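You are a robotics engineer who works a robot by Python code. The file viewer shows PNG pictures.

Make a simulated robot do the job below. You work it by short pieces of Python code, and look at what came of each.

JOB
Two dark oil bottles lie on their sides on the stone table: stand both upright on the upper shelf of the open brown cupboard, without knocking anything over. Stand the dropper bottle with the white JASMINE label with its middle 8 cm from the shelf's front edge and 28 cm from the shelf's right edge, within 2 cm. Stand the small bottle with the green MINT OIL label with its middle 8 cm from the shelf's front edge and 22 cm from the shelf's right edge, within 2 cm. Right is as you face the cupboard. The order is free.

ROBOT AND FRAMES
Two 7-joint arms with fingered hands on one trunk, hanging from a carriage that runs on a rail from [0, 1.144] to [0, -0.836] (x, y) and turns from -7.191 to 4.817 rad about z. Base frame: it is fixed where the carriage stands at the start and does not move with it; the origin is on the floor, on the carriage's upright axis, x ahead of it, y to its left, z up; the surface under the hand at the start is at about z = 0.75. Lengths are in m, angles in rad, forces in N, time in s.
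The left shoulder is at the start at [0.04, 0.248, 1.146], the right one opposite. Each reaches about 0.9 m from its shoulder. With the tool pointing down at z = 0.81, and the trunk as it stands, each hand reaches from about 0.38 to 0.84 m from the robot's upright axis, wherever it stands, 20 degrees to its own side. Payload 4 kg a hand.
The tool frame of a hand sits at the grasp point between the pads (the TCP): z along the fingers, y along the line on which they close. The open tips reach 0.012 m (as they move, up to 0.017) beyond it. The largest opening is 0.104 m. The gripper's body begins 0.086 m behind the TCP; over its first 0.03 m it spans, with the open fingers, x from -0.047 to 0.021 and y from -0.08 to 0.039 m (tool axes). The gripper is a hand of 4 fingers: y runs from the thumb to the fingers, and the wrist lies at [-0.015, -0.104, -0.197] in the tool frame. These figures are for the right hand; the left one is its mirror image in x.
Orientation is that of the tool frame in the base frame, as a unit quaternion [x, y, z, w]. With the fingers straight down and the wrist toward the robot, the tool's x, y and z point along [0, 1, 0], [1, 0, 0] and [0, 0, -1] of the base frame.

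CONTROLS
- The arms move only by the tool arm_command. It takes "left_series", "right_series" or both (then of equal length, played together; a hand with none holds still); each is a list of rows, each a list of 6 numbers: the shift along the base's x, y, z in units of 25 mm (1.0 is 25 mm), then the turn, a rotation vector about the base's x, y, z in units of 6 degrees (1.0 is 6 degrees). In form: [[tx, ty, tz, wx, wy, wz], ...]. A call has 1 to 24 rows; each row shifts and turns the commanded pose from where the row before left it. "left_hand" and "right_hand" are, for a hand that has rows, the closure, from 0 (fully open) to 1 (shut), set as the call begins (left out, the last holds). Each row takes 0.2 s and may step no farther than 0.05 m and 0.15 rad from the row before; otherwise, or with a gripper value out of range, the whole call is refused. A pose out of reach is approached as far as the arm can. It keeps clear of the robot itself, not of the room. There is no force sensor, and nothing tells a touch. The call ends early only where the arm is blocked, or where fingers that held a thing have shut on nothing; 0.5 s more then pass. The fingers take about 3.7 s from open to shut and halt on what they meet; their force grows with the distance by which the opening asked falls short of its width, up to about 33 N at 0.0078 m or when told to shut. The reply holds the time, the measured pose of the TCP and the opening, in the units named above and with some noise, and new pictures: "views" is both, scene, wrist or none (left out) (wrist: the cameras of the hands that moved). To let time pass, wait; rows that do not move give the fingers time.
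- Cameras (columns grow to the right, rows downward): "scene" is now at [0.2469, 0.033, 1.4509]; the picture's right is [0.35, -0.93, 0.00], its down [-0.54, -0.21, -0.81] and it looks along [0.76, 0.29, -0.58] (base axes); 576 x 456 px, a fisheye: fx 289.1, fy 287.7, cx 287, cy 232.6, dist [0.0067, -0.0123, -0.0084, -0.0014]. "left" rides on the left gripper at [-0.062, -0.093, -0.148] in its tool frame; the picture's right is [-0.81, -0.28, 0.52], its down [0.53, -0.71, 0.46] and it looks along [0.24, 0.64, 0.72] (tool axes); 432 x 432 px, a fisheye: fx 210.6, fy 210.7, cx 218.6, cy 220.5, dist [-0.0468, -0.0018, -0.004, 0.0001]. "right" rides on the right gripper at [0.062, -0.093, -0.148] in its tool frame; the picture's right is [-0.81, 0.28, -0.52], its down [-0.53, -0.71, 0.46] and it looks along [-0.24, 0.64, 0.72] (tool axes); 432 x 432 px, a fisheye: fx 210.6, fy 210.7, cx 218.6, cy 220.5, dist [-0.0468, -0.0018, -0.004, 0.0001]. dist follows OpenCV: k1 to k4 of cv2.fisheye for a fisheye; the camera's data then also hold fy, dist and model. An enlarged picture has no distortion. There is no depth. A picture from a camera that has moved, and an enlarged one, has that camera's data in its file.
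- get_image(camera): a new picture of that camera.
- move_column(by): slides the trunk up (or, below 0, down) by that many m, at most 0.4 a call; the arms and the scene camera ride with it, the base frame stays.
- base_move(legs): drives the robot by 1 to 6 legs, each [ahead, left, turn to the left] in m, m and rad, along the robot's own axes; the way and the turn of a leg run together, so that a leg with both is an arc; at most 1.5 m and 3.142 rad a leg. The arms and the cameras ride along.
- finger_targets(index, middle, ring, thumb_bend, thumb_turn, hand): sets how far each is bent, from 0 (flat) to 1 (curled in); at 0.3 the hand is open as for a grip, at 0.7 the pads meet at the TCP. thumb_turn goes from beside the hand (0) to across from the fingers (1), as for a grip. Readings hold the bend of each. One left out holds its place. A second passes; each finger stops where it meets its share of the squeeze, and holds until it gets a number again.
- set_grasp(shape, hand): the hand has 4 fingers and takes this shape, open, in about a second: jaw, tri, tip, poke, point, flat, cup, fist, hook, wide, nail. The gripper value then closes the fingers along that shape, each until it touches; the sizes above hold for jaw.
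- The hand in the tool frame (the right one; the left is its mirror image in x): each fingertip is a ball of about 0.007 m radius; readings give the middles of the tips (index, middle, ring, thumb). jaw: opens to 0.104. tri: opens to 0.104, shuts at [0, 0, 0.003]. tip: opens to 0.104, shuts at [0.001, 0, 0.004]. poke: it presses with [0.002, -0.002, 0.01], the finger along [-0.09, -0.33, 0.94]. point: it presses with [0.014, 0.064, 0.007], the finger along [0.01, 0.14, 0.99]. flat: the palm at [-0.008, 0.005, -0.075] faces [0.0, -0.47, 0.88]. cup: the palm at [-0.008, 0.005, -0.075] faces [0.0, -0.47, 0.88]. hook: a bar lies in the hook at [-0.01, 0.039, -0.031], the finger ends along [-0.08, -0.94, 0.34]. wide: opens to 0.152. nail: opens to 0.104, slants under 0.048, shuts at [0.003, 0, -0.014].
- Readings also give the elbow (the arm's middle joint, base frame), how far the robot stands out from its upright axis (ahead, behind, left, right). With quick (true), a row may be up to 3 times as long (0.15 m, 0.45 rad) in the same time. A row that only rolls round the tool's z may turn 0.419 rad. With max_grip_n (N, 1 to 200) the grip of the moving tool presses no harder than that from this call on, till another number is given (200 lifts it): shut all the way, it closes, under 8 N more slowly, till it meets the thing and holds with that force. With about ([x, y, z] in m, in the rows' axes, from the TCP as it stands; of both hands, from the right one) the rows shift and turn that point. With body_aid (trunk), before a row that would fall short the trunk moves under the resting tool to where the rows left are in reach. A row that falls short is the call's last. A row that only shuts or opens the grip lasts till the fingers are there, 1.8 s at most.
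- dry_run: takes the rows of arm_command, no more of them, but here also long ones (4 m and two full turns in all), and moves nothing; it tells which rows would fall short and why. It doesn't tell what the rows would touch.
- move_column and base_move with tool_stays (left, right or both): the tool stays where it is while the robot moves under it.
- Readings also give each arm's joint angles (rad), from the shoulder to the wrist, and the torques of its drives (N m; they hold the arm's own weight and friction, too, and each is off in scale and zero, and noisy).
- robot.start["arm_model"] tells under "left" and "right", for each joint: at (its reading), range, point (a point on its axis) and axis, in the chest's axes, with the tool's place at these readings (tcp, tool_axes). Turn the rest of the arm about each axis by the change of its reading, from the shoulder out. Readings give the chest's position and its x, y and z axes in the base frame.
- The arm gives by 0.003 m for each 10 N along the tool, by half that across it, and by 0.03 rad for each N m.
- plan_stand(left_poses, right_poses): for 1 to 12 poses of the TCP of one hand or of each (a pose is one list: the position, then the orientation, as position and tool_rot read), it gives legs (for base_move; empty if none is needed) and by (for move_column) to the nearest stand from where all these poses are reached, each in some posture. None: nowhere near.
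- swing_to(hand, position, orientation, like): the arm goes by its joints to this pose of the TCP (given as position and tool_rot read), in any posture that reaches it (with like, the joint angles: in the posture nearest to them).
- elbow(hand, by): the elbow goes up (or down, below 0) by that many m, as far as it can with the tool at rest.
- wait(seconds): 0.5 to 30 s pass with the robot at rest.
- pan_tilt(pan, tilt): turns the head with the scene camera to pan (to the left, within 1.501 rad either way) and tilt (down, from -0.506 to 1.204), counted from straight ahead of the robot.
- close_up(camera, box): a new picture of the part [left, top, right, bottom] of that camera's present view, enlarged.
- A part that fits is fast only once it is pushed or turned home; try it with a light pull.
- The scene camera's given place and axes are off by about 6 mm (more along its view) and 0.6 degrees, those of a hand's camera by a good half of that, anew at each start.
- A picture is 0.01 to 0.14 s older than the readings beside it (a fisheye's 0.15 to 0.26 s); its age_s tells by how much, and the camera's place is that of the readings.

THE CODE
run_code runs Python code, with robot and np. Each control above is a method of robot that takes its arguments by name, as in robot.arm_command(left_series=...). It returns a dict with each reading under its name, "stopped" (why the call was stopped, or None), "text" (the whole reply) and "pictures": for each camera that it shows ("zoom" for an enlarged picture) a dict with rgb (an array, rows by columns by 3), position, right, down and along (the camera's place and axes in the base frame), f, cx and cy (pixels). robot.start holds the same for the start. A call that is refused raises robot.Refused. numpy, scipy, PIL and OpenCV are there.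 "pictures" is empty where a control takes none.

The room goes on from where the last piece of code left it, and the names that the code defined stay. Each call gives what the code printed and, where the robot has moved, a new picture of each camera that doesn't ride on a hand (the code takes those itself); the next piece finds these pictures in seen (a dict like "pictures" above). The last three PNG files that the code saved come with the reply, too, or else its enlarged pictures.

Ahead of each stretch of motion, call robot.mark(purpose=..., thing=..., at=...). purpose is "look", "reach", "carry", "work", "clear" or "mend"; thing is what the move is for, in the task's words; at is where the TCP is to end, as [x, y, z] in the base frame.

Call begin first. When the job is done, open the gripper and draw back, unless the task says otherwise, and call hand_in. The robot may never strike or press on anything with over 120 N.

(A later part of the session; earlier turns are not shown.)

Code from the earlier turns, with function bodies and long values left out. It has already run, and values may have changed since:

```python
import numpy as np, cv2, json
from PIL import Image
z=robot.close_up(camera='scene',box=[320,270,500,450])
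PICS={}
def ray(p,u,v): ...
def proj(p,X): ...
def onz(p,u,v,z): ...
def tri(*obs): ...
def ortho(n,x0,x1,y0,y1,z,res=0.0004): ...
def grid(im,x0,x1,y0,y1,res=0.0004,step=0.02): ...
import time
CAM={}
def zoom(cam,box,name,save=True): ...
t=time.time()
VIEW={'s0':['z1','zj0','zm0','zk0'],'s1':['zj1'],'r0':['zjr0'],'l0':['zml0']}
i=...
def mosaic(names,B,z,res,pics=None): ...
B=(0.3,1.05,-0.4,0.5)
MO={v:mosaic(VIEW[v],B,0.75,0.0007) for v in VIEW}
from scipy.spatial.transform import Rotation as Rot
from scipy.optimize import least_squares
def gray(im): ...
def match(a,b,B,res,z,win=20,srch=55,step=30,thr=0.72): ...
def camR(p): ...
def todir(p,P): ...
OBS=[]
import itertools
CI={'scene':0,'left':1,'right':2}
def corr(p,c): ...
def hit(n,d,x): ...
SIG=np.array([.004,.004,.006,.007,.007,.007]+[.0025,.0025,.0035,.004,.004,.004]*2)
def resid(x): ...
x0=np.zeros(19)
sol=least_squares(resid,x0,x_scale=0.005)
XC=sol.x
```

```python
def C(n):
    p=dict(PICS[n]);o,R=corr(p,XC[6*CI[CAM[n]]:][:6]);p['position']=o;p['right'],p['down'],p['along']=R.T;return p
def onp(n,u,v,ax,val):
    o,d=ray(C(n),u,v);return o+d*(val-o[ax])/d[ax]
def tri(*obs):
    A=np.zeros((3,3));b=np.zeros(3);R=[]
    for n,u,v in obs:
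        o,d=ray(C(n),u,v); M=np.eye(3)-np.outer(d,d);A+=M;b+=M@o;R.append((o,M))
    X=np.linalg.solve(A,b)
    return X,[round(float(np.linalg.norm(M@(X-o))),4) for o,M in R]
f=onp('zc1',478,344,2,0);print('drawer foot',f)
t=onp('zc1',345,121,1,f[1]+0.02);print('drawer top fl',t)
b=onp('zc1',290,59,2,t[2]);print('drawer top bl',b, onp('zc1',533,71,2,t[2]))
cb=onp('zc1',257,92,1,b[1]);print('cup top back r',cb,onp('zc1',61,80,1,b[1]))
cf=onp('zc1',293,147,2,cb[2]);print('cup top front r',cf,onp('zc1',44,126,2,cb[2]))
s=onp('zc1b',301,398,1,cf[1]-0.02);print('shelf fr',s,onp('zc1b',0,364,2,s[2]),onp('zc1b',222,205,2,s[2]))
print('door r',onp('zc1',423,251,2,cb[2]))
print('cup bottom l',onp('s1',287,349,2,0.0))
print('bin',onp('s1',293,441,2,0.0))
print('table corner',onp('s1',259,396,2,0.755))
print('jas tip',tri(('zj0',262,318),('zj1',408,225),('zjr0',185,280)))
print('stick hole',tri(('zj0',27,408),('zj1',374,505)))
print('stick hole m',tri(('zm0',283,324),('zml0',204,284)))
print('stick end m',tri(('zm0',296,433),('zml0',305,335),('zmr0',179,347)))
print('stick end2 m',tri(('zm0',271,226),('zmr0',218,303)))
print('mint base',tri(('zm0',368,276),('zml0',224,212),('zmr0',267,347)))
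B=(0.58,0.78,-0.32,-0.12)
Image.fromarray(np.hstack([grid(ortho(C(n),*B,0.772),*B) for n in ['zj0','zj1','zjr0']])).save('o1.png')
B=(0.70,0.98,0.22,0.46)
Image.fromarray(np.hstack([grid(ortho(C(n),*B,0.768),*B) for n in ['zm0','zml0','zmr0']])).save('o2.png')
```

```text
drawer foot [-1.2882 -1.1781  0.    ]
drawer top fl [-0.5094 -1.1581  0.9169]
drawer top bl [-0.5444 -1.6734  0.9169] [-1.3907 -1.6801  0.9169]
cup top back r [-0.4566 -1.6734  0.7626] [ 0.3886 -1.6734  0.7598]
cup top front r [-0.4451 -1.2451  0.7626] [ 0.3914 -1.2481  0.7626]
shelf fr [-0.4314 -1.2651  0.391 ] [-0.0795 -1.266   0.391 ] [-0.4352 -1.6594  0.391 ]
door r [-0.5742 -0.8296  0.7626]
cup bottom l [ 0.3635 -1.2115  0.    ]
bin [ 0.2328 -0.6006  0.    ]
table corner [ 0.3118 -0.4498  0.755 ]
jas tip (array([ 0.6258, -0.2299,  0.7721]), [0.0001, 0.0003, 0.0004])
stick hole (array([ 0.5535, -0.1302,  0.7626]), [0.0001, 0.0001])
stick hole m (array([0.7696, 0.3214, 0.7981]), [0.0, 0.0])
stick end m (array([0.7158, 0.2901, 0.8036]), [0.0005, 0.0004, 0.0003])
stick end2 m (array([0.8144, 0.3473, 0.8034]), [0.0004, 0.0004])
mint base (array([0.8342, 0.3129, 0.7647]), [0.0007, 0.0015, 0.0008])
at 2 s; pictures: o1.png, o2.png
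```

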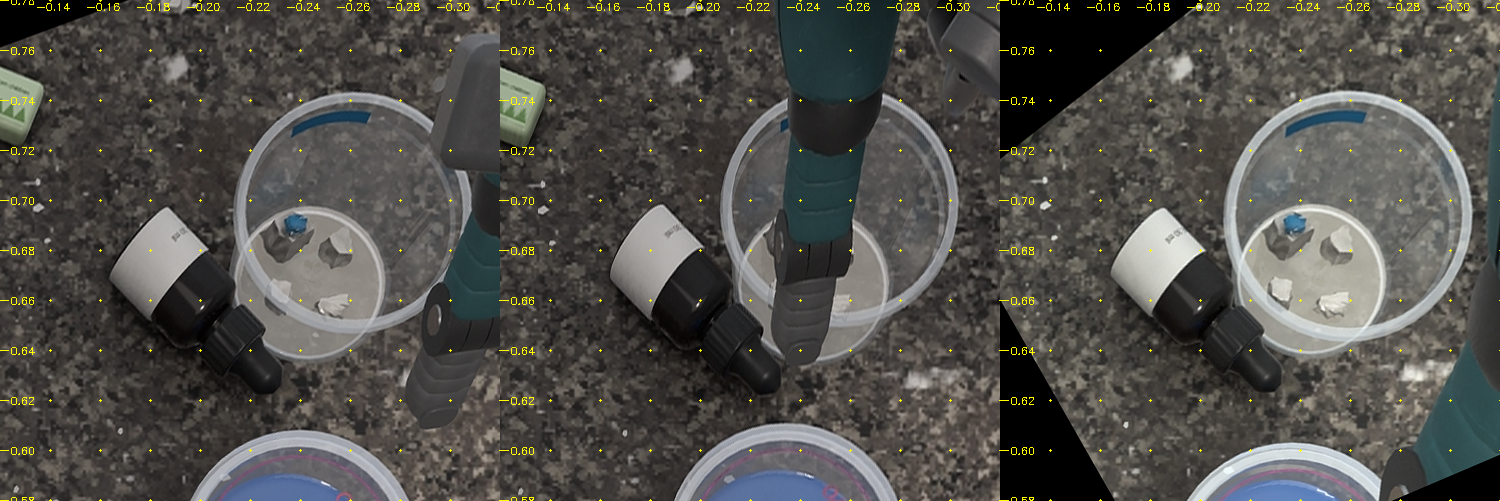

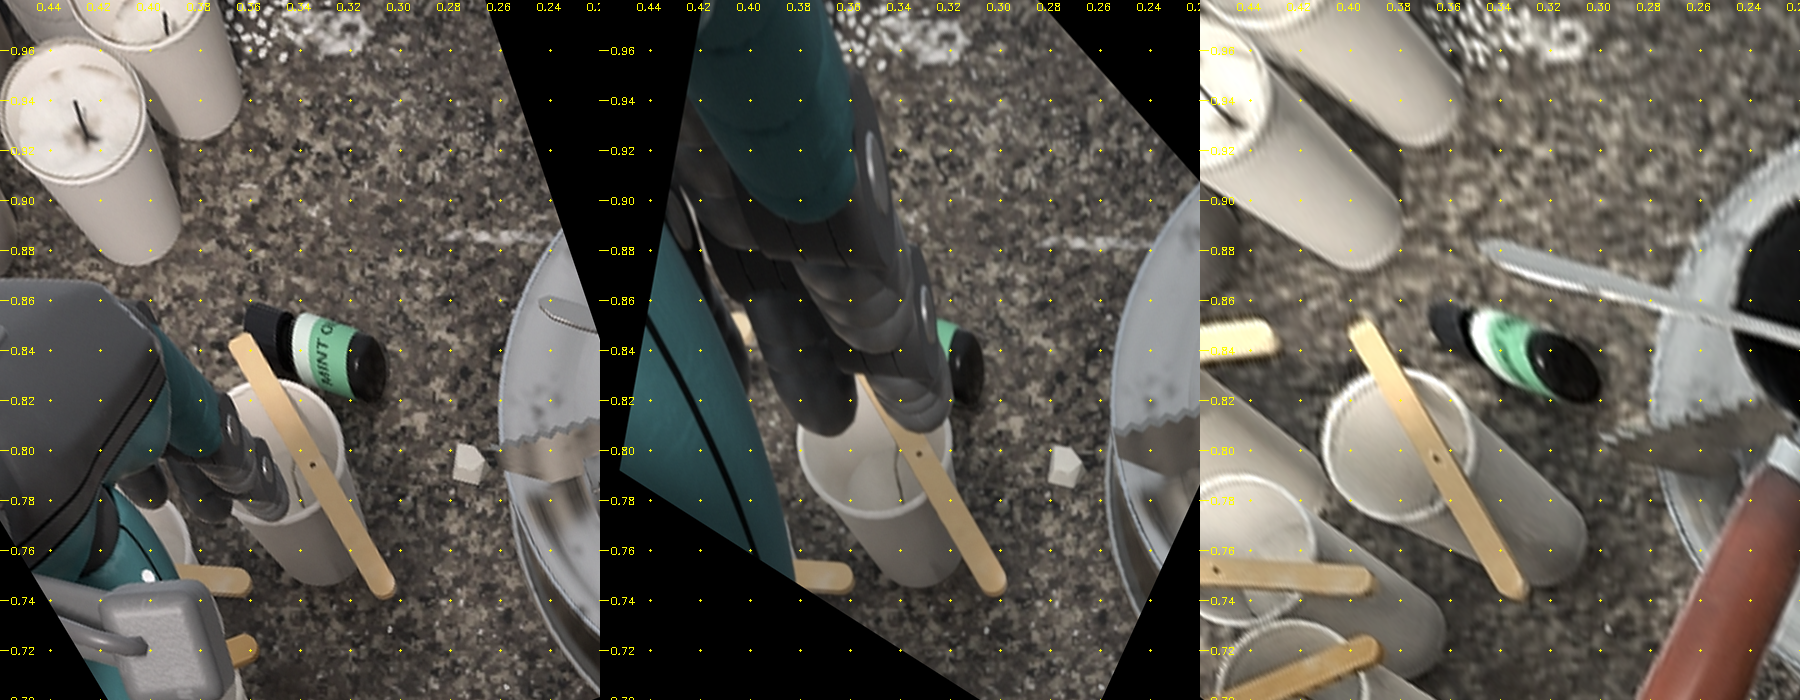

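```python
AM=robot.start['arm_model']
def fk(h,q):
    m=AM[h];R=np.eye(3);t=np.zeros(3);pts=[]
    for i in range(7):
        p=np.array(m['point'][i]);a=np.array(m['axis'][i]);a=a/np.linalg.norm(a)
        pts.append(R@p+t)
        Ri=Rot.from_rotvec(a*(q[i]-m['at'][i])).as_matrix()
        t=t+R@(p-Ri@p);R=R@Ri
    return R@np.array(m['tcp'])+t,R@np.array(m['tool_axes']).T,np.array(pts)
def Rz(a):return Rot.from_rotvec([0,0,a]).as_matrix()
def ik(h,P,R,stand,q0,w=0.02):
    y,hd,zc=stand;Rc=Rz(hd);c=np.array([0,y,zc])
    Pl=Rc.T@(np.array(P)-c);Rl=Rc.T@R;rg=np.array(AM[h]['range'])
    q0=np.clip(q0,rg[:,0]+0.03,rg[:,1]-0.03)
    def f(q):
        p,r,_=fk(h,q);return np.concatenate([(p-Pl)*10,Rot.from_matrix(r@Rl.T).as_rotvec()*2,w*(q-q0)])
    s=least_squares(f,q0,bounds=(rg[:,0]+0.02,rg[:,1]-0.02));p,r,pts=fk(h,s.x)
    return s.x,np.linalg.norm(s.fun[:6]),pts@Rc.T+c,np.minimum(s.x-rg[:,0],rg[:,1]-s.x).min()
def graspR(h,a,alpha,roll=0):
    a=np.array([a[0],a[1],0.]);a/=np.linalg.norm(a);al=np.radians(alpha);up=np.array([0,0,1.])
    zt=-a*np.sin(al)-up*np.cos(al); xi=a*np.cos(al)-up*np.sin(al)
    xt=xi if h=='right' else -xi
    return Rot.from_rotvec(a*np.radians(roll)).as_matrix()@np.stack([xt,np.cross(zt,xt),zt],1)
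def placeR(h,yaw,alpha):
    d=np.array([np.cos(np.radians(yaw)),np.sin(np.radians(yaw)),0]);al=np.radians(alpha);up=np.array([0,0,1.])
    zt=d*np.cos(al)-up*np.sin(al);xi=up*np.cos(al)+d*np.sin(al);xt=xi if h=='right' else -xi
    return np.stack([xt,np.cross(zt,xt),zt],1)
qR=np.array(AM['right']['at']);qL=np.array(AM['left']['at'])
print('table left', onp('s0',88,216,2,0.757),onp('s0',11,284,2,0.757),'pillar',onp('s0',168,240,2,0.757),onp('s0',183,229,2,0.757))
Rm=graspR('right',(0.31,0.95),35)
for st in [(0.3,0.3,1.147),(0.4,0,1.147),(0.5,0,1.147),(0.6,0,1.147),(0.7,0,1.147),(0.5,0.3,1.147)]:
    q,e,pts,mg=ik('right',[0.841,0.34,0.77],Rm,st,qR);print(st,q,round(e,3),pts[3],round(mg,2))
print(robot.plan_stand(right_poses=[[0.841,0.34,0.77]+list(Rot.from_matrix(Rm).as_quat())])['text'])
for al in [-15,40]:
  Rj=graspR('left',(-0.72,-0.69),al)
  for st in [(0,0,1.147),(-0.1,0,1.147),(-0.2,0,1.147),(-0.3,0,1.147),(0,-0.5,1.147)]:
    q,e,pts,mg=ik('left',[0.675,-0.183,0.772],Rj,st,qL);print(al,st,q,round(e,3),pts[3],round(mg,2))
for h,P,yaws,q0 in [('right',[-0.21,-1.33,0.44],[-90,-70,-50],qR),('left',[-0.15,-1.33,0.44],[-90,-110,-130],qL)]:
  for yaw in yaws:
    for st in [(-0.6,-1.8,0.9),(-0.7,-1.8,0.9)]:
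        q,e,pts,mg=ik(h,P,placeR(h,yaw,37),st,q0);print(h,yaw,st,q,round(e,3),pts[3],pts[5],round(mg,2))
```

```text
table left [0.9119 1.4473 0.757 ] [0.3136 1.4277 0.757 ] pillar [0.9186 0.8203 0.757 ] [1.0103 0.8062 0.757 ]
(0.3, 0.3, 1.147) [ 1.2804 -0.1149 -1.5546  0.1829 -2.5854  1.1159 -2.1607] 0.813 [0.3835 0.2296 1.0562] 0.15
(0.4, 0, 1.147) [ 1.2645 -0.2683 -1.5521  0.1827 -2.6731  0.9561 -2.2308] 1.03 [0.3307 0.2673 1.0557] 0.13
(0.5, 0, 1.147) [ 1.2674 -0.1555 -1.5431  0.183  -2.6517  0.9367 -2.3118] 0.805 [0.3416 0.3323 1.0534] 0.15
(0.6, 0, 1.147) [ 1.2682 -0.033  -1.535   0.1831 -2.6249  0.8852 -2.3955] 0.664 [0.3489 0.3931 1.0517] 0.15
(0.7, 0, 1.147) [ 1.2648  0.0963 -1.5135  0.1833 -2.6049  0.8023 -2.4827] 0.616 [0.3513 0.451  1.0505] 0.15
(0.5, 0.3, 1.147) [ 1.2655  0.1189 -1.5239  0.1847 -2.5602  1.1039 -2.3305] 0.285 [0.4112 0.3589 1.0504] 0.15
legs: [[-0.0002, 0.4504, 0.0], [0.0, 0.0, 1.047]]
by: -0.2
-15 (0, 0, 1.147) [ 1.1892 -0.3814 -0.9073  0.1895  1.2182 -0.7507 -0.4177] 0.232 [0.3182 0.105  1.0557] 0.02
-15 (-0.1, 0, 1.147) [ 1.0958 -0.1447 -0.8131  0.4683  1.1507 -0.9508 -0.4329] 0.003 [0.3323 0.0794 1.0204] 0.26
-15 (-0.2, 0, 1.147) [ 0.9945  0.1328 -0.8303  0.789   1.2224 -1.046  -0.4168] 0.001 [0.3235 0.0688 0.9875] 0.53
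-15 (-0.3, 0, 1.147) [ 0.9466  0.3082 -0.7599  0.8755  1.3011 -1.1237 -0.5297] 0.001 [0.3091 0.0266 0.9806] 0.71
-15 (0, -0.5, 1.147) [ 0.869   0.5347 -0.8963  1.2104  1.0692 -0.9028  0.1997] 0.001 [0.4297 0.2131 0.9735] 0.94
40 (0, 0, 1.147) [ 1.1449 -0.3814 -1.5692  0.5743  0.2928 -0.8539  0.3965] 0.133 [0.3039 0.099  1.0273] 0.02
40 (-0.1, 0, 1.147) [ 1.1026 -0.051  -1.4892  0.9976  0.2314 -0.9958  0.3656] 0.001 [0.3289 0.1012 1.0037] 0.35
40 (-0.2, 0, 1.147) [ 1.0581  0.2507 -1.4361  1.3001  0.226  -1.0025  0.3196] 0.0 [0.3225 0.0993 0.9927] 0.65
40 (-0.3, 0, 1.147) [ 1.0024  0.5038 -1.364   1.473   0.2554 -0.9313  0.2375] 0.0 [0.2951 0.0786 0.9915] 0.91
40 (0, -0.5, 1.147) [ 1.0516  0.3865 -1.3911  1.3143  0.1879 -1.2818  0.5829] 0.0 [0.4394 0.1504 0.997 ] 0.73
right -90 (-0.6, -1.8, 0.9) [ 1.0205 -0.3032 -1.9023  0.1868 -2.8422  0.8995 -0.0971] 0.135 [-0.1866 -0.8556  0.7341] [-0.1154 -1.1507  0.5543] 0.02
right -90 (-0.7, -1.8, 0.9) [ 1.1527  0.0699 -2.04    1.0626 -2.8423  1.3659  0.1708] 0.001 [-0.3126 -0.9678  0.7551] [-0.1056 -1.1635  0.5468] 0.02
right -70 (-0.6, -1.8, 0.9) [ 1.1637 -0.056  -2.1726  0.6122 -2.8423  0.7542  0.0239] 0.002 [-0.2743 -0.8741  0.7563] [-0.1688 -1.1378  0.5469] 0.02
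right -70 (-0.7, -1.8, 0.9) [ 1.3958  0.0955 -2.4462  1.2635 -2.8423  1.0681  0.3744] 0.002 [-0.3336 -0.9875  0.8202] [-0.1687 -1.1379  0.5469] 0.02
right -50 (-0.6, -1.8, 0.9) [ 1.3064 -0.0428 -2.5456  0.672  -2.8423  0.4064  0.2183] 0.159 [-0.29   -0.8871  0.7909] [-0.2252 -1.1458  0.5597] 0.02
right -50 (-0.7, -1.8, 0.9) [ 0.2111 -0.3814  0.2072  1.2758 -2.8423  0.4252 -2.7714] 0.152 [-0.1601 -0.7992  0.6096] [-0.2514 -1.1312  0.5326] 0.02
left -90 (-0.6, -1.8, 0.9) [ 0.8933 -0.3814 -0.6858  0.2791 -0.7116 -1.2018  2.982 ] 0.609 [ 0.0421 -0.9013  0.7343] [-0.1835 -1.1268  0.5833] 0.02
left -90 (-0.7, -1.8, 0.9) [ 0.6966 -0.3814 -0.7843  0.5481 -0.7495 -1.4937  2.982 ] 0.279 [ 0.049  -0.9627  0.6891] [-0.2218 -1.1531  0.567 ] 0.02
left -110 (-0.6, -1.8, 0.9) [ 0.9255 -0.3583 -1.0276  0.1904 -0.5182 -1.0017  2.982 ] 0.222 [ 0.0423 -0.9024  0.7354] [-0.1662 -1.1261  0.5593] 0.02
left -110 (-0.7, -1.8, 0.9) [ 0.7395 -0.1621 -1.2535  0.7741 -0.404  -1.4316  2.982 ] 0.002 [ 0.1038 -0.9909  0.6733] [-0.1911 -1.1377  0.5468] 0.02
left -130 (-0.6, -1.8, 0.9) [ 0.8792 -0.0997 -1.2915  0.5591 -0.3342 -0.8839  2.8459] 0.002 [ 0.1155 -0.9266  0.7025] [-0.1228 -1.1352  0.5469] 0.16
left -130 (-0.7, -1.8, 0.9) [ 0.6489  0.0853 -1.2201  1.1196 -0.4631 -1.1931  2.764 ] 0.001 [ 0.185  -0.995   0.6468] [-0.1229 -1.1353  0.5468] 0.24
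at 2 s; pictures: scene
```

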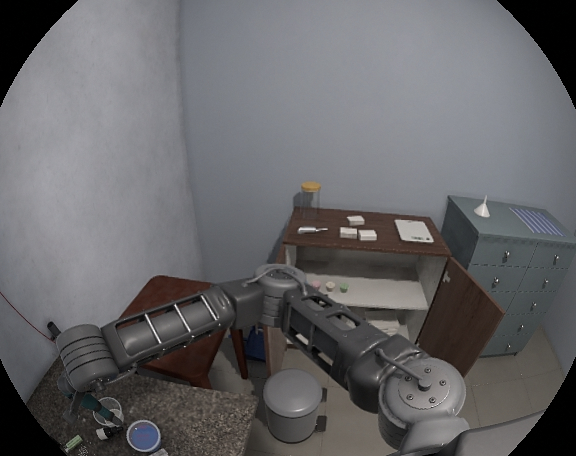

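```python
for st in [(0.3,0.8,1.147),(0.4,0.8,1.147),(0.5,0.8,1.147),(0.6,0.8,1.147),(0.5,0.6,1.147),(0.6,0.6,1.147),(0.7,0.6,1.147),(0.4,1.0,1.147),(0.5,1.0,1.147)]:
    q,e,pts,mg=ik('right',[0.841,0.34,0.77],Rm,st,qR);print(st,q,round(e,3),pts[3],pts[5],round(mg,2))
def ik2(h,P,R,stand,q0,w=0.02,wl=0.5,m0=0.45):
    y,hd,zc=stand;Rc=Rz(hd);c=np.array([0,y,zc])
    Pl=Rc.T@(np.array(P)-c);Rl=Rc.T@R;rg=np.array(AM[h]['range'])
    q0=np.clip(q0,rg[:,0]+0.03,rg[:,1]-0.03)
    def f(q):
        p,r,_=fk(h,q);return np.concatenate([(p-Pl)*100,Rot.from_matrix(r@Rl.T).as_rotvec()*20,w*(q-q0),wl*np.maximum(0,m0-np.minimum(q-rg[:,0],rg[:,1]-q))])
    s=least_squares(f,q0,bounds=(rg[:,0]+0.02,rg[:,1]-0.02));p,r,pts=fk(h,s.x)
    return s.x,np.linalg.norm(s.fun[:6])/10,pts@Rc.T+c,np.minimum(s.x-rg[:,0],rg[:,1]-s.x).min()
for h,P,yaws,q0 in [('right',[-0.21,-1.33,0.44],[-90,-70],qR),('left',[-0.15,-1.33,0.44],[-110,-130,-150],qL)]:
  for al in [30,45]:
   for yaw in yaws:
    for st in [(-0.7,-1.57,0.9),(-0.7,-1.9,0.9)]:
        q,e,pts,mg=ik2(h,P,placeR(h,yaw,al),st,q0);print(h,al,yaw,st,q.round(2),round(e,3),pts[3].round(2),pts[5].round(2),round(mg,2))
zoom('left',[215,110,345,240],'zst_l')
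zoom('right',[15,85,140,180],'zst_r')
```

```text
(0.3, 0.8, 1.147) [ 1.2353  0.4148 -1.4771  0.2567 -2.4831  1.3889 -2.1778] 0.009 [0.4838 0.2943 1.0479] [0.7719 0.4675 0.9405] 0.22
(0.4, 0.8, 1.147) [ 1.1512  0.8631 -1.4474  0.8633 -2.4894  1.4974 -2.062 ] 0.001 [0.5186 0.2522 1.0551] [0.7729 0.4682 0.9402] 0.37
(0.5, 0.8, 1.147) [ 1.0727  1.1158 -1.4291  1.0639 -2.4702  1.4265 -2.0611] 0.0 [0.5109 0.2705 1.0696] [0.773  0.4682 0.9402] 0.39
(0.6, 0.8, 1.147) [ 1.0027  1.3085 -1.4422  1.1323 -2.4271  1.2855 -2.0888] 0.0 [0.4932 0.3131 1.0892] [0.773  0.4682 0.9402] 0.44
(0.5, 0.6, 1.147) [ 1.1907  0.7219 -1.4768  0.7462 -2.5277  1.3792 -2.1774] 0.001 [0.4843 0.2985 1.0518] [0.7729 0.4682 0.9402] 0.33
(0.6, 0.6, 1.147) [ 1.1327  0.9478 -1.4483  0.8928 -2.521   1.3004 -2.2091] 0.0 [0.4732 0.3252 1.0596] [0.773  0.4682 0.9402] 0.34
(0.7, 0.6, 1.147) [ 1.0745  1.1013 -1.4281  0.8935 -2.4854  1.1582 -2.2825] 0.0 [0.4567 0.3777 1.068 ] [0.773  0.4682 0.9402] 0.38
(0.4, 1.0, 1.147) [ 1.0247  1.2335 -1.4232  1.1267 -2.3897  1.4987 -1.9474] 0.0 [0.5438 0.2393 1.0802] [0.773  0.4682 0.9402] 0.47
(0.5, 1.0, 1.147) [ 0.9647  1.451  -1.4861  1.2489 -2.335   1.3549 -1.9378] 0.0 [0.53   0.2765 1.1097] [0.773  0.4682 0.9402] 0.53
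right 30 -90 (-0.7, -1.57, 0.9) [ 1.31  0.24 -2.35  1.31 -2.7   1.47  0.59] 0.001 [-0.3  -1.04  0.8 ] [-0.11 -1.15  0.53] 0.17
right 30 -90 (-0.7, -1.9, 0.9) [ 1.2  -0.16 -2.33  0.9  -2.73  1.26  0.38] 0.001 [-0.27 -0.95  0.77] [-0.11 -1.15  0.53] 0.14
right 30 -70 (-0.7, -1.57, 0.9) [ 1.44  0.29 -2.55  1.46 -2.84  1.26  0.63] 0.149 [-0.32 -1.05  0.83] [-0.16 -1.13  0.53] 0.02
right 30 -70 (-0.7, -1.9, 0.9) [ 1.37 -0.09 -2.55  1.12 -2.84  1.03  0.52] 0.079 [-0.31 -0.97  0.81] [-0.17 -1.13  0.53] 0.02
right 45 -90 (-0.7, -1.57, 0.9) [ 1.34  0.32 -2.22  1.34 -2.55  1.41  0.26] 0.0 [-0.33 -1.04  0.81] [-0.11 -1.18  0.57] 0.31
right 45 -90 (-0.7, -1.9, 0.9) [ 1.24 -0.12 -2.19  0.91 -2.55  1.24  0.03] 0.0 [-0.28 -0.96  0.78] [-0.11 -1.18  0.57] 0.28
right 45 -70 (-0.7, -1.57, 0.9) [ 1.4   0.45 -2.32  1.5  -2.81  1.19  0.21] 0.001 [-0.37 -1.03  0.83] [-0.16 -1.15  0.57] 0.05
right 45 -70 (-0.7, -1.9, 0.9) [ 1.35  0.02 -2.3   1.14 -2.73  0.99  0.04] 0.001 [-0.33 -0.96  0.81] [-0.16 -1.15  0.57] 0.14
left 30 -110 (-0.7, -1.57, 0.9) [ 0.66 -0.38 -1.16  0.6  -0.71 -1.18  2.98] 0.226 [ 0.1  -0.93  0.68] [-0.16 -1.12  0.54] 0.02
left 30 -110 (-0.7, -1.9, 0.9) [ 0.45 -0.18 -0.71  0.91 -1.03 -1.31  2.92] 0.001 [ 0.1  -0.94  0.63] [-0.19 -1.13  0.53] 0.08
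left 30 -130 (-0.7, -1.57, 0.9) [ 0.53 -0.27 -0.98  0.77 -0.94 -0.86  2.81] 0.001 [ 0.14 -0.91  0.65] [-0.12 -1.13  0.53] 0.13
left 30 -130 (-0.7, -1.9, 0.9) [ 0.28 -0.02 -0.64  1.21 -1.   -0.96  2.65] 0.0 [ 0.16 -0.92  0.6 ] [-0.12 -1.13  0.53] 0.35
left 30 -150 (-0.7, -1.57, 0.9) [ 0.57 -0.06 -1.07  0.95 -0.7  -0.54  2.59] 0.0 [ 0.2  -0.93  0.64] [-0.05 -1.15  0.53] 0.34
left 30 -150 (-0.7, -1.9, 0.9) [ 0.35  0.26 -0.82  1.34 -0.68 -0.71  2.55] 0.0 [ 0.24 -0.96  0.61] [-0.05 -1.15  0.53] 0.45
left 45 -110 (-0.7, -1.57, 0.9) [ 0.89 -0.38 -1.57  0.58 -0.02 -1.27  2.89] 0.202 [ 0.1  -0.97  0.72] [-0.17 -1.14  0.58] 0.02
left 45 -110 (-0.7, -1.9, 0.9) [ 0.59 -0.12 -0.86  0.94 -0.61 -1.48  2.7 ] 0.0 [ 0.1  -0.98  0.64] [-0.2  -1.15  0.57] 0.28
left 45 -130 (-0.7, -1.57, 0.9) [ 0.79 -0.24 -1.36  0.77 -0.28 -1.08  2.61] 0.001 [ 0.14 -0.96  0.69] [-0.13 -1.15  0.57] 0.16
left 45 -130 (-0.7, -1.9, 0.9) [ 0.58  0.15 -1.04  1.23 -0.41 -1.29  2.55] 0.0 [ 0.18 -1.01  0.64] [-0.13 -1.15  0.57] 0.45
left 45 -150 (-0.7, -1.57, 0.9) [ 0.88 -0.03 -1.53  0.97 -0.09 -0.81  2.47] 0.0 [ 0.21 -0.99  0.7 ] [-0.07 -1.16  0.57] 0.37
left 45 -150 (-0.7, -1.9, 0.9) [ 0.48  0.28 -0.93  1.37 -0.34 -0.96  2.25] 0.0 [ 0.23 -1.    0.63] [-0.07 -1.16  0.57] 0.68
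zst_l 2.46 times; it has an f, cx and cy of its own (432, 432, 3)
zst_r 1.06 times; it has an f, cx and cy of its own (432, 432, 3)
at 2 s; pictures: zst_l.png, zst_r.png
```

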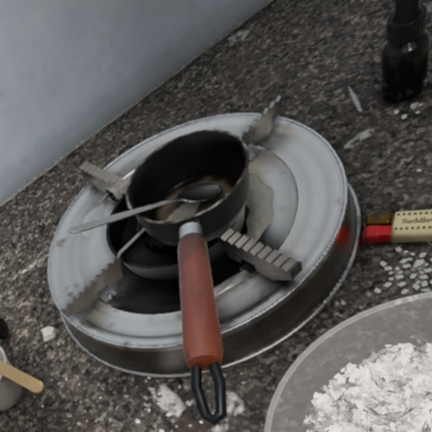

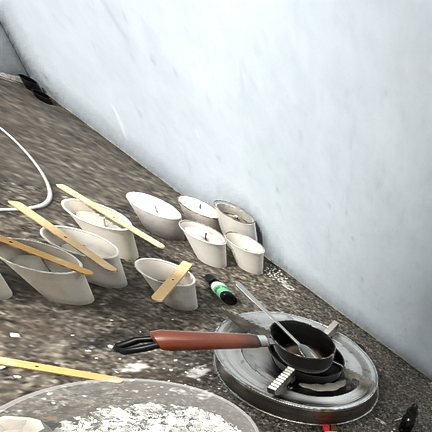

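```python
print('spoon end',tri(('zst_l',71,230),('zst_r',236,283),('zm0',534,274)))
print('handle end',tri(('zst_l',213,420),('zst_r',114,348)))
print('grate end',tri(('zst_l',62,309),('zm0',448,358)))
robot.mark(purpose='look',thing='way to the MINT OIL bottle',at=list(robot.start['right_position']))
S=robot.pan_tilt(pan=1.15,tilt=0.6)
PICS['s2']=S['pictures']['scene'];CAM['s2']='scene'
def zat(cam,base,P,half,name,save=True):
    u,v=proj(C(base),P);H,W=PICS[base]['rgb'].shape[:2]
    u=np.clip(u,half,W-half-1);v=np.clip(v,half,H-half-1)
    return zoom(cam,[u-half,v-half,u+half,v+half],name,save)
zat('scene','s2',[0.83,0.36,0.78],40,'zm2');
```

```text
spoon end (array([0.7609, 0.2094, 0.8748]), [0.0009, 0.001, 0.0011])
handle end (array([0.6097, 0.2011, 0.8363]), [0.0001, 0.0001])
grate end (array([0.7655, 0.2473, 0.8116]), [0.0005, 0.0005])
zm2 4.71 times; it has an f, cx and cy of its own (576, 576, 3)
at 5 s; pictures: scene, zm2.png
```

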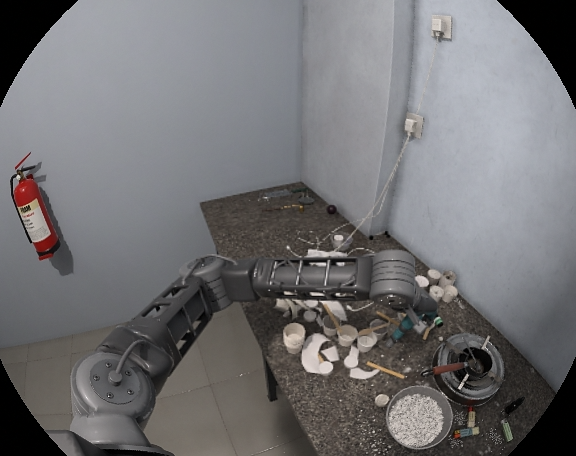

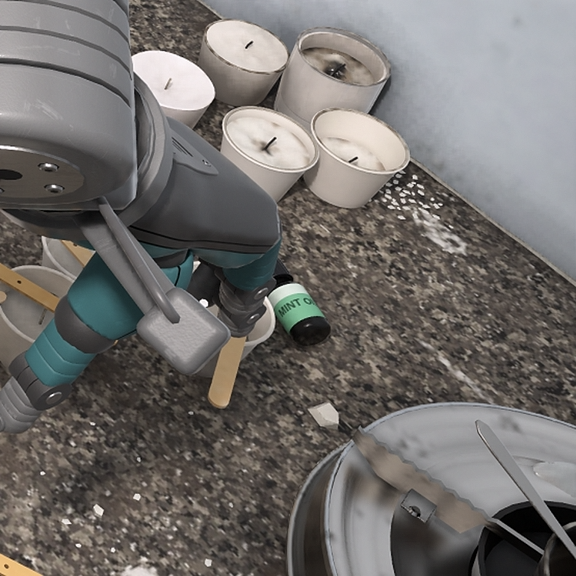

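```python
VIEW['s2']=['zm2']
for i,P in enumerate([[0.42,0.2,.757],[0.6,0.25,.757],[0.75,-0.08,.757],[0.45,-0.02,.757]]):
    zat('scene','s2',P,45,'s2_%d'%i,False);VIEW['s2'].append('s2_%d'%i)
def show(S):
    for k in ['stopped','time_s','left_position','left_tool_rot','left_finger_gap','left_fingertips','left_joint angles','right_position','right_tool_rot','right_finger_gap','right_fingertips','right_joint angles','robot x, y, heading','chest position']: print(k,S[k])
robot.mark(purpose='reach',thing='small bottle with the green MINT OIL label',at=[0.841,0.34,0.77])
S=robot.base_move(legs=[[0,0.52,0],[0,0,0.8]]);show(S)
PICS['s3a']=S['pictures']['scene'];CAM['s3a']='scene'
S=robot.pan_tilt(pan=-0.95,tilt=0.75)
PICS['s3']=S['pictures']['scene'];CAM['s3']='scene'
zat('scene','s3',[0.83,0.37,0.78],42,'zm3');
zat('scene','s3',[0.83,0.34,0.78],20,'zm3b');
```

```text
stopped None
time_s 10.1
left_position [0.1963, 1.124, 0.9585]
left_tool_rot [0.368, 0.93, 0.0, 0.002]
left_finger_gap 0.1037
left_fingertips [[-0.0064, 0.0581, 0.0028], [0.0109, 0.0596, 0.0044], [0.0271, 0.0595, -0.0002], [-0.0007, -0.059, 0.0009]]
left_joint angles [0.983, 0.99, -0.838, 1.943, 0.899, -1.417, 0.763]
right_position [0.524, 0.7969, 0.9923]
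right_tool_rot [0.369, 0.93, 0.0, 0.0]
right_finger_gap 0.1037
right_fingertips [[0.0064, 0.0577, 0.0032], [-0.0106, 0.06, 0.0044], [-0.0276, 0.0595, 0.0006], [-0.0001, -0.0589, 0.0022]]
right_joint angles [1.33, 0.908, -1.175, 1.99, -2.175, 1.473, -2.138]
robot x, y, heading [-0.0003, 0.5171, 0.815]
chest position [-0.0003, 0.5179, 1.1475]
zm3 6.55 times; it has an f, cx and cy of its own (576, 576, 3)
zm3b 7.43 times; it has an f, cx and cy of its own (576, 576, 3)
at 13 s; pictures: scene, zm3.png, zm3b.png
```

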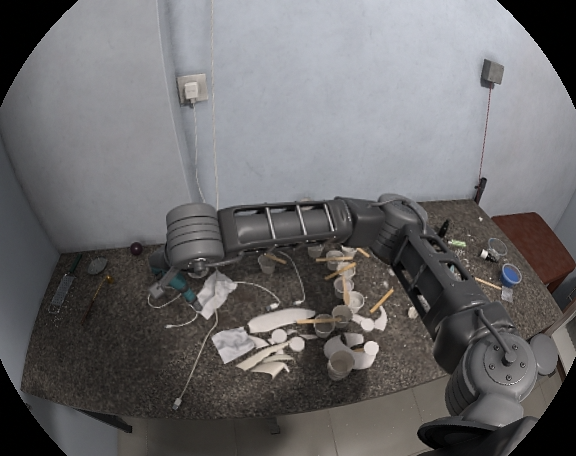

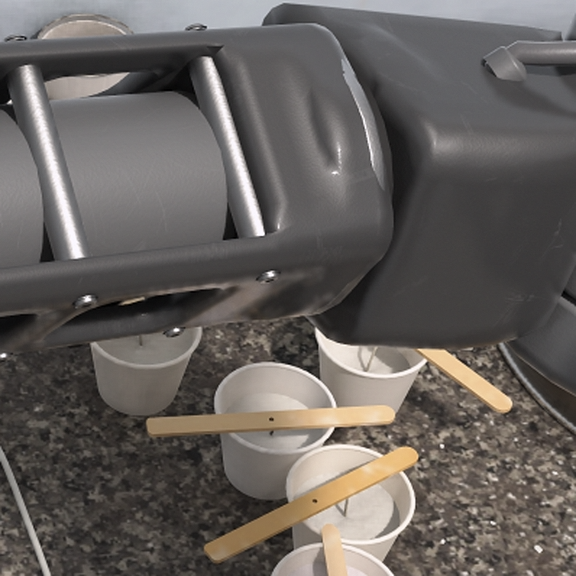

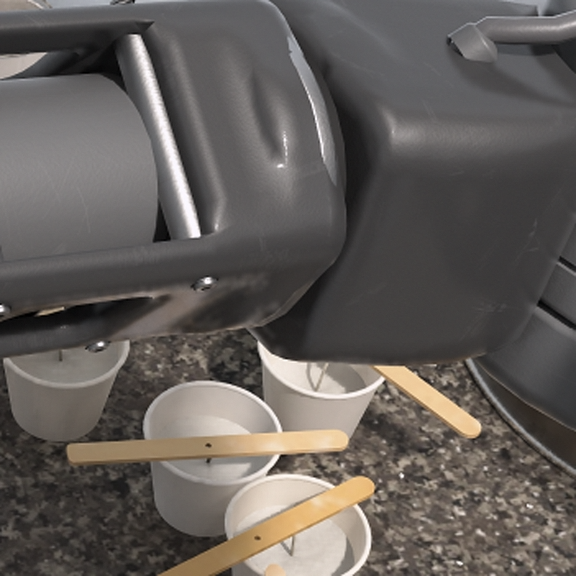

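```python
S=robot.set_grasp(shape='tip',hand='right');print(S['right_fingertips'],S['right_bend'],S['right_finger_gap'],S['chest position'],S['chest axes'],S['robot x, y, heading'])
def snap(cam,name,save=True):
    r=robot.get_image(camera=cam);PICS[name]=r['pictures'][cam];CAM[name]=cam
    if save:
        im=Image.fromarray(PICS[name]['rgb']);im.resize((im.width*2,im.height*2),Image.LANCZOS).save(name+'.png')
snap('right','r3');snap('left','l3',False);snap('scene','s3',False)
P=np.array(S['right_position'])
zat('left','l3',P+[0,0,0.06],45,'zh_l3');zat('scene','s3',P+[0,0,0.05],45,'zh_s3');
VIEW['s3']=[];VIEW['r3']=[]
for i,Q in enumerate([[0.42,0.2,.757],[0.6,0.25,.757],[0.45,0.85,.757],[0.5,1.1,.757],[0.7,0.6,.757],[0.66,-0.18,.757]]):
    zat('scene','s3',Q,45 if i<5 else 28,'s3_%d'%i,False);VIEW['s3'].append('s3_%d'%i)
for i,Q in enumerate([[0.45,0.85,.757],[0.5,1.05,.757],[0.4,0.7,.757]]):
    zat('right','r3',Q,45,'r3_%d'%i,False);VIEW['r3'].append('r3_%d'%i)
```

```text
[[0.0011, 0.058, 0.0022], [-0.0083, -0.0046, -0.047], [-0.0254, -0.0062, -0.0509], [-0.0001, -0.0589, 0.0022]] [0.31, 0.92, 0.92, 0.3, 0.97] 0.1032 [-0.0005, 0.5181, 1.1475] [[0.6846, 0.729, 0.0], [-0.729, 0.6846, 0.0], [0.0, 0.0, 1.0]] [-0.0003, 0.5171, 0.815]
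zh_l3 1.49 times; it has an f, cx and cy of its own (432, 432, 3)
zh_s3 5.04 times; it has an f, cx and cy of its own (576, 576, 3)
at 13 s; pictures: scene, r3.png, zh_l3.png, zh_s3.png
```

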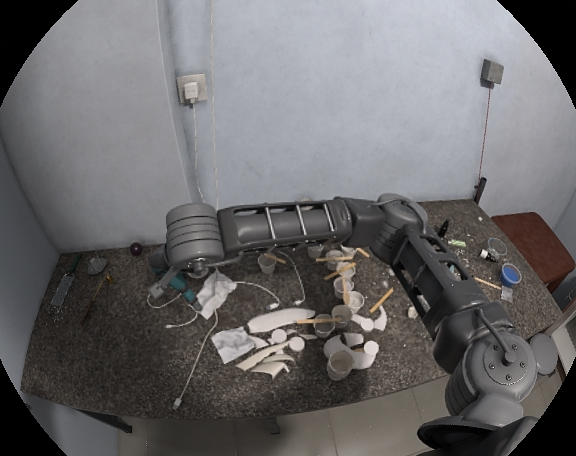

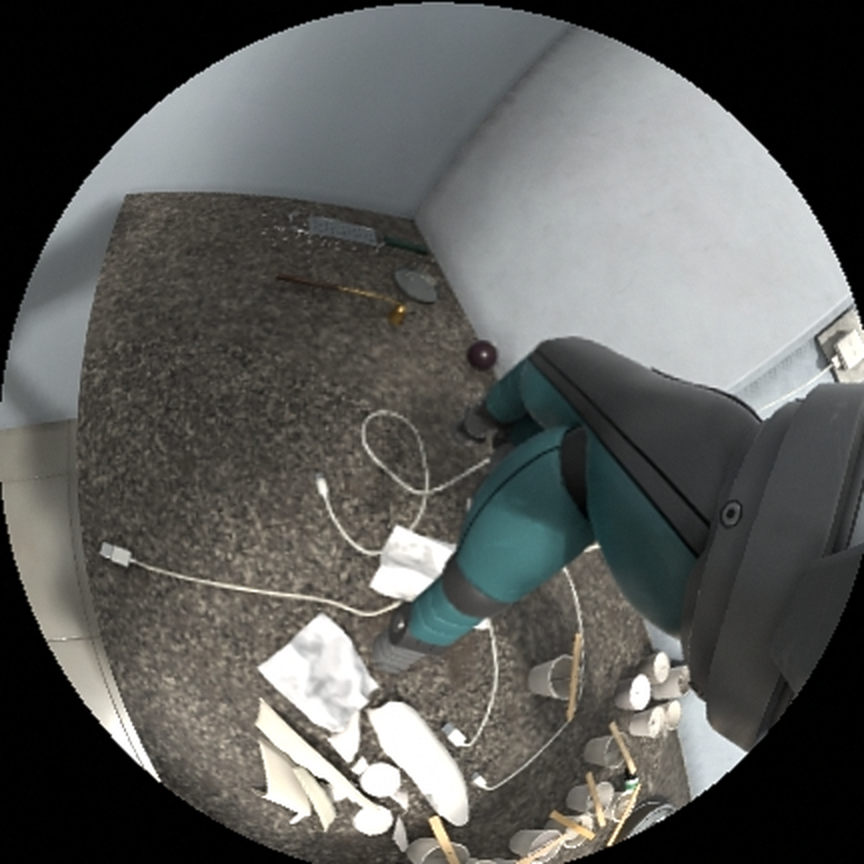

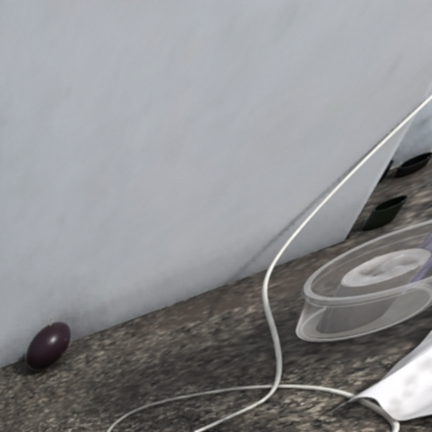

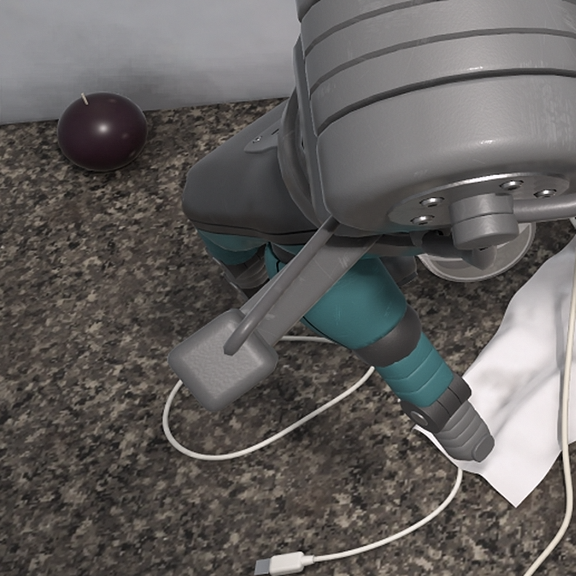

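```python
BT=(0.3,1.05,-0.42,1.3)
def addviews(names,z=None):
    z=XC[18]
    for v in names: MO[v]=mosaic([C(n) for n in VIEW[v]],BT,z,0.0007);MOC[v]=(C(v),z)
def addobs(pairs,srch=18):
    for a,b in pairs:
        m=match(MO[a],MO[b],BT,0.0007,0,srch=srch)
        if len(m)>5:
            m[:,0,2]=MOC[a][1];m[:,1,2]=MOC[b][1]
            print(a,b,len(m), np.median(m[:,1]-m[:,0],0))
            if len(m)>80:m=m[np.random.RandomState(0).choice(len(m),80,replace=False)]
            OBS.append((a,b,todir(MOC[a][0],m[:,0]),todir(MOC[b][0],m[:,1])))
MO={};MOC={};OBS=[]
addviews(VIEW);addobs(itertools.combinations(VIEW,2))
VOFF={}
def solve():
    global XC,VOFF
    vs=sorted({o[0] for o in OBS}|{o[1] for o in OBS});vi={v:19+6*i for i,v in enumerate(vs)}
    def hit(n,d,x):
        o,R=corr(PICS[n],x[6*CI[CAM[n]]:][:6]+x[vi[n]:][:6]);w=d@R.T
        return o+w*((x[18]-o[2])/w[:,2])[:,None]
    def resid(x):
        rs=[]
        for a,b,da,db in OBS:
            e=(hit(a,da,x)-hit(b,db,x))[:,:2].ravel()/0.0005
            rs.append(np.sign(e)*np.sqrt(2*np.log1p(e**2/2)))
        return np.concatenate(rs+[x[:18]/SIG,[(x[18]-0.75)/0.01],x[19:]/np.tile([.0004]*3+[.001]*3,len(vs))])
    x0=np.concatenate([XC,np.zeros(6*len(vs))])
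    sol=least_squares(resid,x0,x_scale=0.003,max_nfev=40);XC=sol.x[:19];VOFF={v:sol.x[vi[v]:][:6] for v in vs}
    print(XC[:18].reshape(3,6),XC[18],'sd z',np.sqrt(np.linalg.inv(sol.jac.T@sol.jac)[18,18]))
    for v in vs:print(v,VOFF[v])
SIG[2]=0.01
solve()
def C(n):
    p=dict(PICS[n]);c=XC[6*CI[CAM[n]]:][:6].copy()
    for v in VOFF:
        if CAM[v]==CAM[n] and np.linalg.norm(PICS[v]['position']-p['position'])<0.001 and np.linalg.norm(PICS[v]['along']-p['along'])<0.002:c=c+VOFF[v];break
    o,R=corr(p,c);p['position']=o;p['right'],p['down'],p['along']=R.T;return p
zat('right','r3',[0.83,0.40,0.78],32,'zm_r3');
```

```text
s0 s1 359 [0.     0.0001 0.    ]
s0 r0 484 [0.0001 0.     0.    ]
s0 l0 316 [ 0.0001 -0.      0.    ]
s0 s2 416 [-0.      0.0003  0.    ]
s0 s3 101 [-0.0001  0.0066  0.    ]
s1 r0 339 [ 0.0001 -0.0001  0.    ]
s1 l0 179 [0.0001 0.0001 0.    ]
s1 s2 235 [-0.0001  0.0004  0.    ]
s1 s3 61 [-0.0002  0.0064  0.    ]
r0 l0 329 [0.0001 0.0001 0.    ]
r0 s2 379 [-0.0002  0.0003  0.    ]
r0 s3 104 [-0.0004  0.0067  0.    ]
l0 s2 455 [-0.0001  0.0001  0.    ]
l0 s3 228 [-0.0004  0.0065  0.    ]
s2 s3 185 [-0.0004  0.0065  0.    ]
s3 r3 243 [ 0.0015 -0.0029  0.    ]
[[-0.0002  0.0005 -0.0149 -0.0065  0.0074  0.0061]
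 [ 0.      0.0015  0.0008  0.0035  0.0038  0.0006]
 [ 0.0002 -0.0006 -0.0008  0.0035 -0.0006  0.0019]] 0.7533170860937509 sd z 0.0017347944852005679
l0 [0.     0.     0.     0.0002 0.0002 0.    ]
r0 [-0.0001  0.0004  0.0002 -0.0002  0.0003 -0.0004]
r3 [ 0.0001 -0.0004 -0.0002  0.0004 -0.0003  0.0005]
s0 [-0.     -0.0001 -0.0002 -0.001  -0.0001  0.0005]
s1 [-0.0004 -0.0001 -0.0002  0.0006 -0.0005 -0.0024]
s2 [ 0.     -0.0003 -0.0001 -0.0005  0.0001  0.0018]
s3 [0.0004 0.0006 0.0004 0.0007 0.0006 0.0002]
zm_r3 1.15 times; it has an f, cx and cy of its own (432, 432, 3)
at 13 s; pictures: zm_r3.png
```

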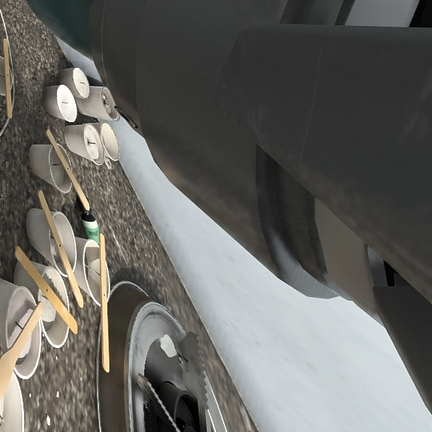

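```python
print('stick hole m',tri(('zm0',283,324),('zml0',204,284),('zm_r3',105,291)))
print('stick end2 m',tri(('zm0',271,226),('zmr0',218,303),('zm_r3',103,234)))
print('mint base',tri(('zm0',368,276),('zml0',224,212),('zmr0',267,347)))
print('stick B end',tri(('zmr0',190,286),('zm_r3',88,209)),tri(('zmr0',66,214),('zm_r3',47,129)))
print('wick1',tri(('zm0',232,64),('zm2',275,138),('zmr0',238,268)))
print('wick2',tri(('zm0',88,57),('zm2',169,78),('zmr0',179,237)))
Image.fromarray(np.hstack([grid(ortho(C(n),0.74,0.96,0.26,0.50,0.800),0.74,0.96,0.26,0.50) for n in ['zm0','zm2','zm_r3']])).save('o1.png')
Image.fromarray(np.hstack([grid(ortho(C(n),0.79,0.89,0.28,0.38,0.765,0.0002),0.79,0.89,0.28,0.38,0.0002,0.01) for n in ['zm0','zm2','zmr0']])).save('o2.png')
from scipy.spatial.transform import Slerp
def pose(h,S_=None):
    S_=S_ or S;return np.array(S_[h+'_position']),Rot.from_quat(S_[h+'_tool_rot']).as_matrix()
def rows_from(poses):
    return [list((b[0]-a[0])/0.025)+list(np.degrees(Rot.from_matrix(b[1]@a[1].T).as_rotvec())/6) for a,b in zip(poses[:-1],poses[1:])]
def ease(n,k=0.6):
    t=np.linspace(0,1,n+1);return t-k*np.sin(2*np.pi*t)/(2*np.pi)
def path(A,Bp,n,via=(),k=0.6):
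    sl=Slerp([0,1],Rot.from_matrix([A[1],Bp[1]]));out=[]
    for t in np.clip(ease(n,k),0,1):
        pts=[np.array(A[0],float)]+[np.array(v,float) for v in via]+[np.array(Bp[0],float)]
        while len(pts)>1:pts=[(1-t)*a+t*b for a,b in zip(pts[:-1],pts[1:])]
        out.append((pts[0],sl(t).as_matrix()))
    return out
def chk(rows):
    r=np.array(rows);print('n',len(r),'max step',np.linalg.norm(r[:,:3],axis=1).max()*.025,np.radians(np.linalg.norm(r[:,3:],axis=1).max()*6));return [[float(x) for x in y] for y in rows]
Gm=np.array([0.846,0.34,0.765]);Rm=graspR('right',(0.31,0.95),35)
pre=Gm-0.11*Rm[:,2]
rows=chk(rows_from(path(pose('right'),(pre,Rm),17,via=[[0.80,0.50,0.98]])))
print(pre,robot.dry_run(right_series=rows)['text'])
```

```text
stick hole m (array([0.7728, 0.3215, 0.7978]), [0.001, 0.0013, 0.0023])
stick end2 m (array([0.8203, 0.3491, 0.7992]), [0.0007, 0.0001, 0.0007])
mint base (array([0.8393, 0.3137, 0.7605]), [0.0007, 0.0015, 0.0008])
stick B end (array([0.8174, 0.3812, 0.7974]), [0.0009, 0.0009]) (array([0.803 , 0.4964, 0.7979]), [0.0018, 0.0018])
wick1 (array([0.9103, 0.4114, 0.7983]), [0.0001, 0.0006, 0.0007])
wick2 (array([0.9003, 0.4843, 0.7891]), [0.0006, 0.0006, 0.0001])
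n 17 max step 0.05392916909161569 0.11920207713393775
[0.8656 0.4    0.8551] every row is in reach
right fingertips at the last pose, as now bent (base frame): [[0.92, 0.381, 0.852], [0.867, 0.419, 0.898], [0.861, 0.41, 0.911], [0.808, 0.417, 0.853]]
at 13 s; pictures: scene, o1.png, o2.png
```

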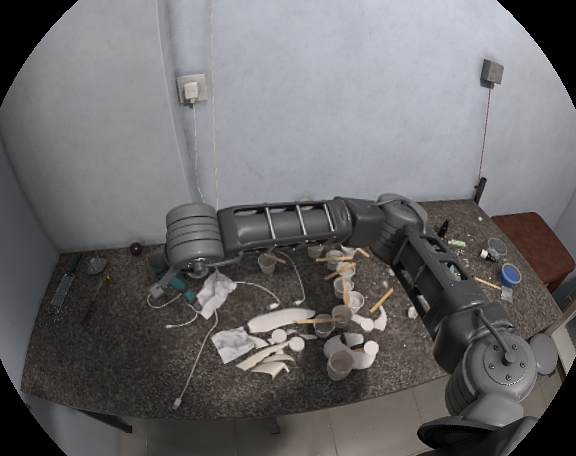

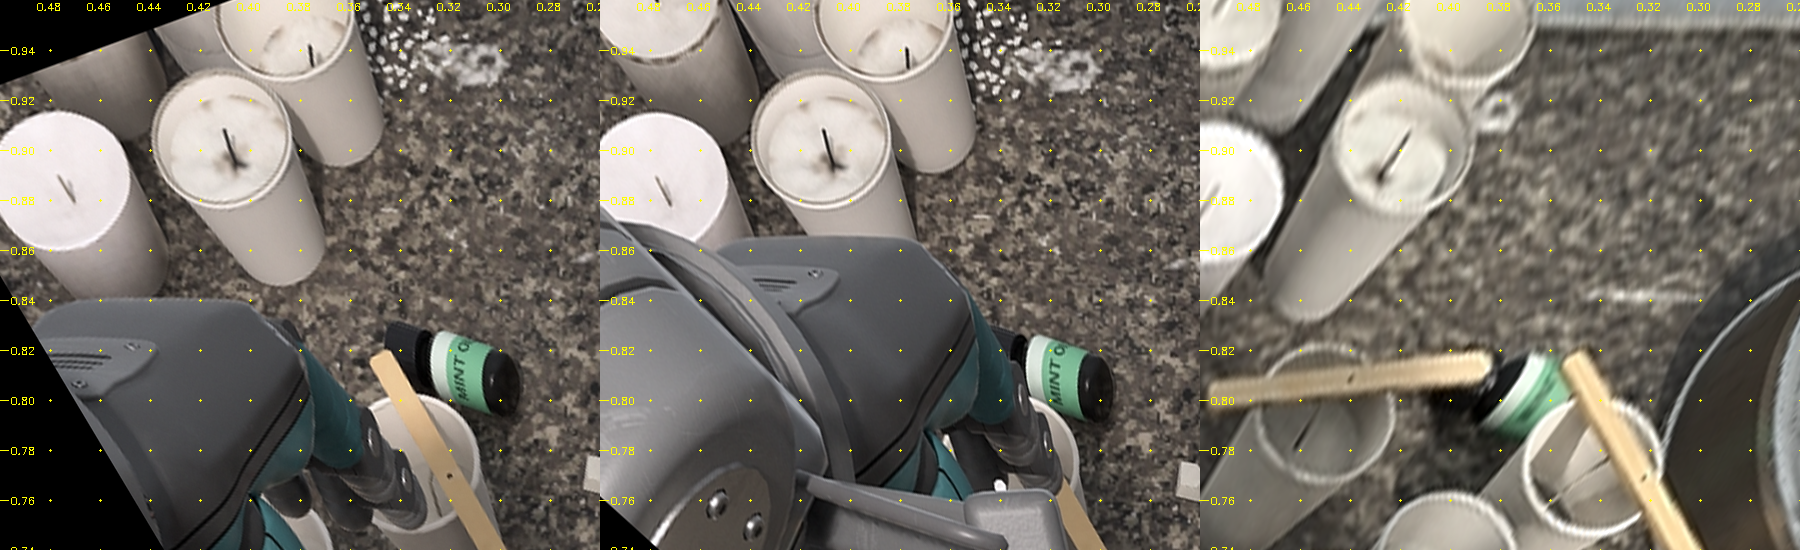

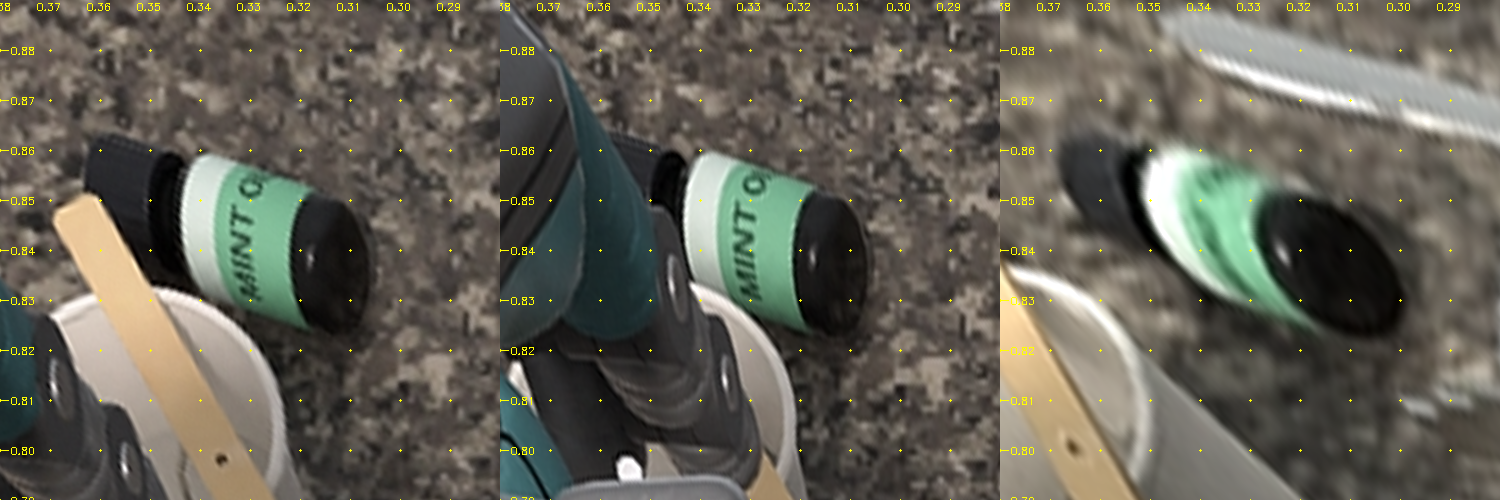

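```python
Gm=np.array([0.8435,0.332,0.765]);Rm=graspR('right',(0.29,0.957),37,10)
pre=Gm-0.095*Rm[:,2]
rows=chk(rows_from(path(pose('right'),(pre,Rm),19,via=[[0.82,0.50,0.97]])))
robot.mark(purpose='reach',thing='small bottle with the green MINT OIL label',at=list(Gm))
S=robot.arm_command(right_series=rows,right_hand=0.68,views='both');show(S);print(pre,S['right_bend'])
CMD={'right':(pre,Rm)}
def keep(tag):
    for c,p in S['pictures'].items():
        n=c[0]+tag;PICS[n]=p;CAM[n]=c
keep('4')
zat('right','r4',Gm+[0,0.01,0.02],50,'zm_r4');zat('right','r4',pre-0.03*Rm[:,2],85,'zh_r4');zat('scene','s4',pre-0.0*Rm[:,2],42,'zh_s4');
```

```text
n 19 max step 0.050267945956228126 0.10316563654015784
Traceback (most recent call last):
  File "code17", line 6, in <module>
    S=robot.arm_command(right_series=rows,right_hand=0.68,views='both');show(S);print(pre,S['right_bend'])
Refused: row 8 steps farther than a row can; nothing moved
at 13 s; pictures: scene
```

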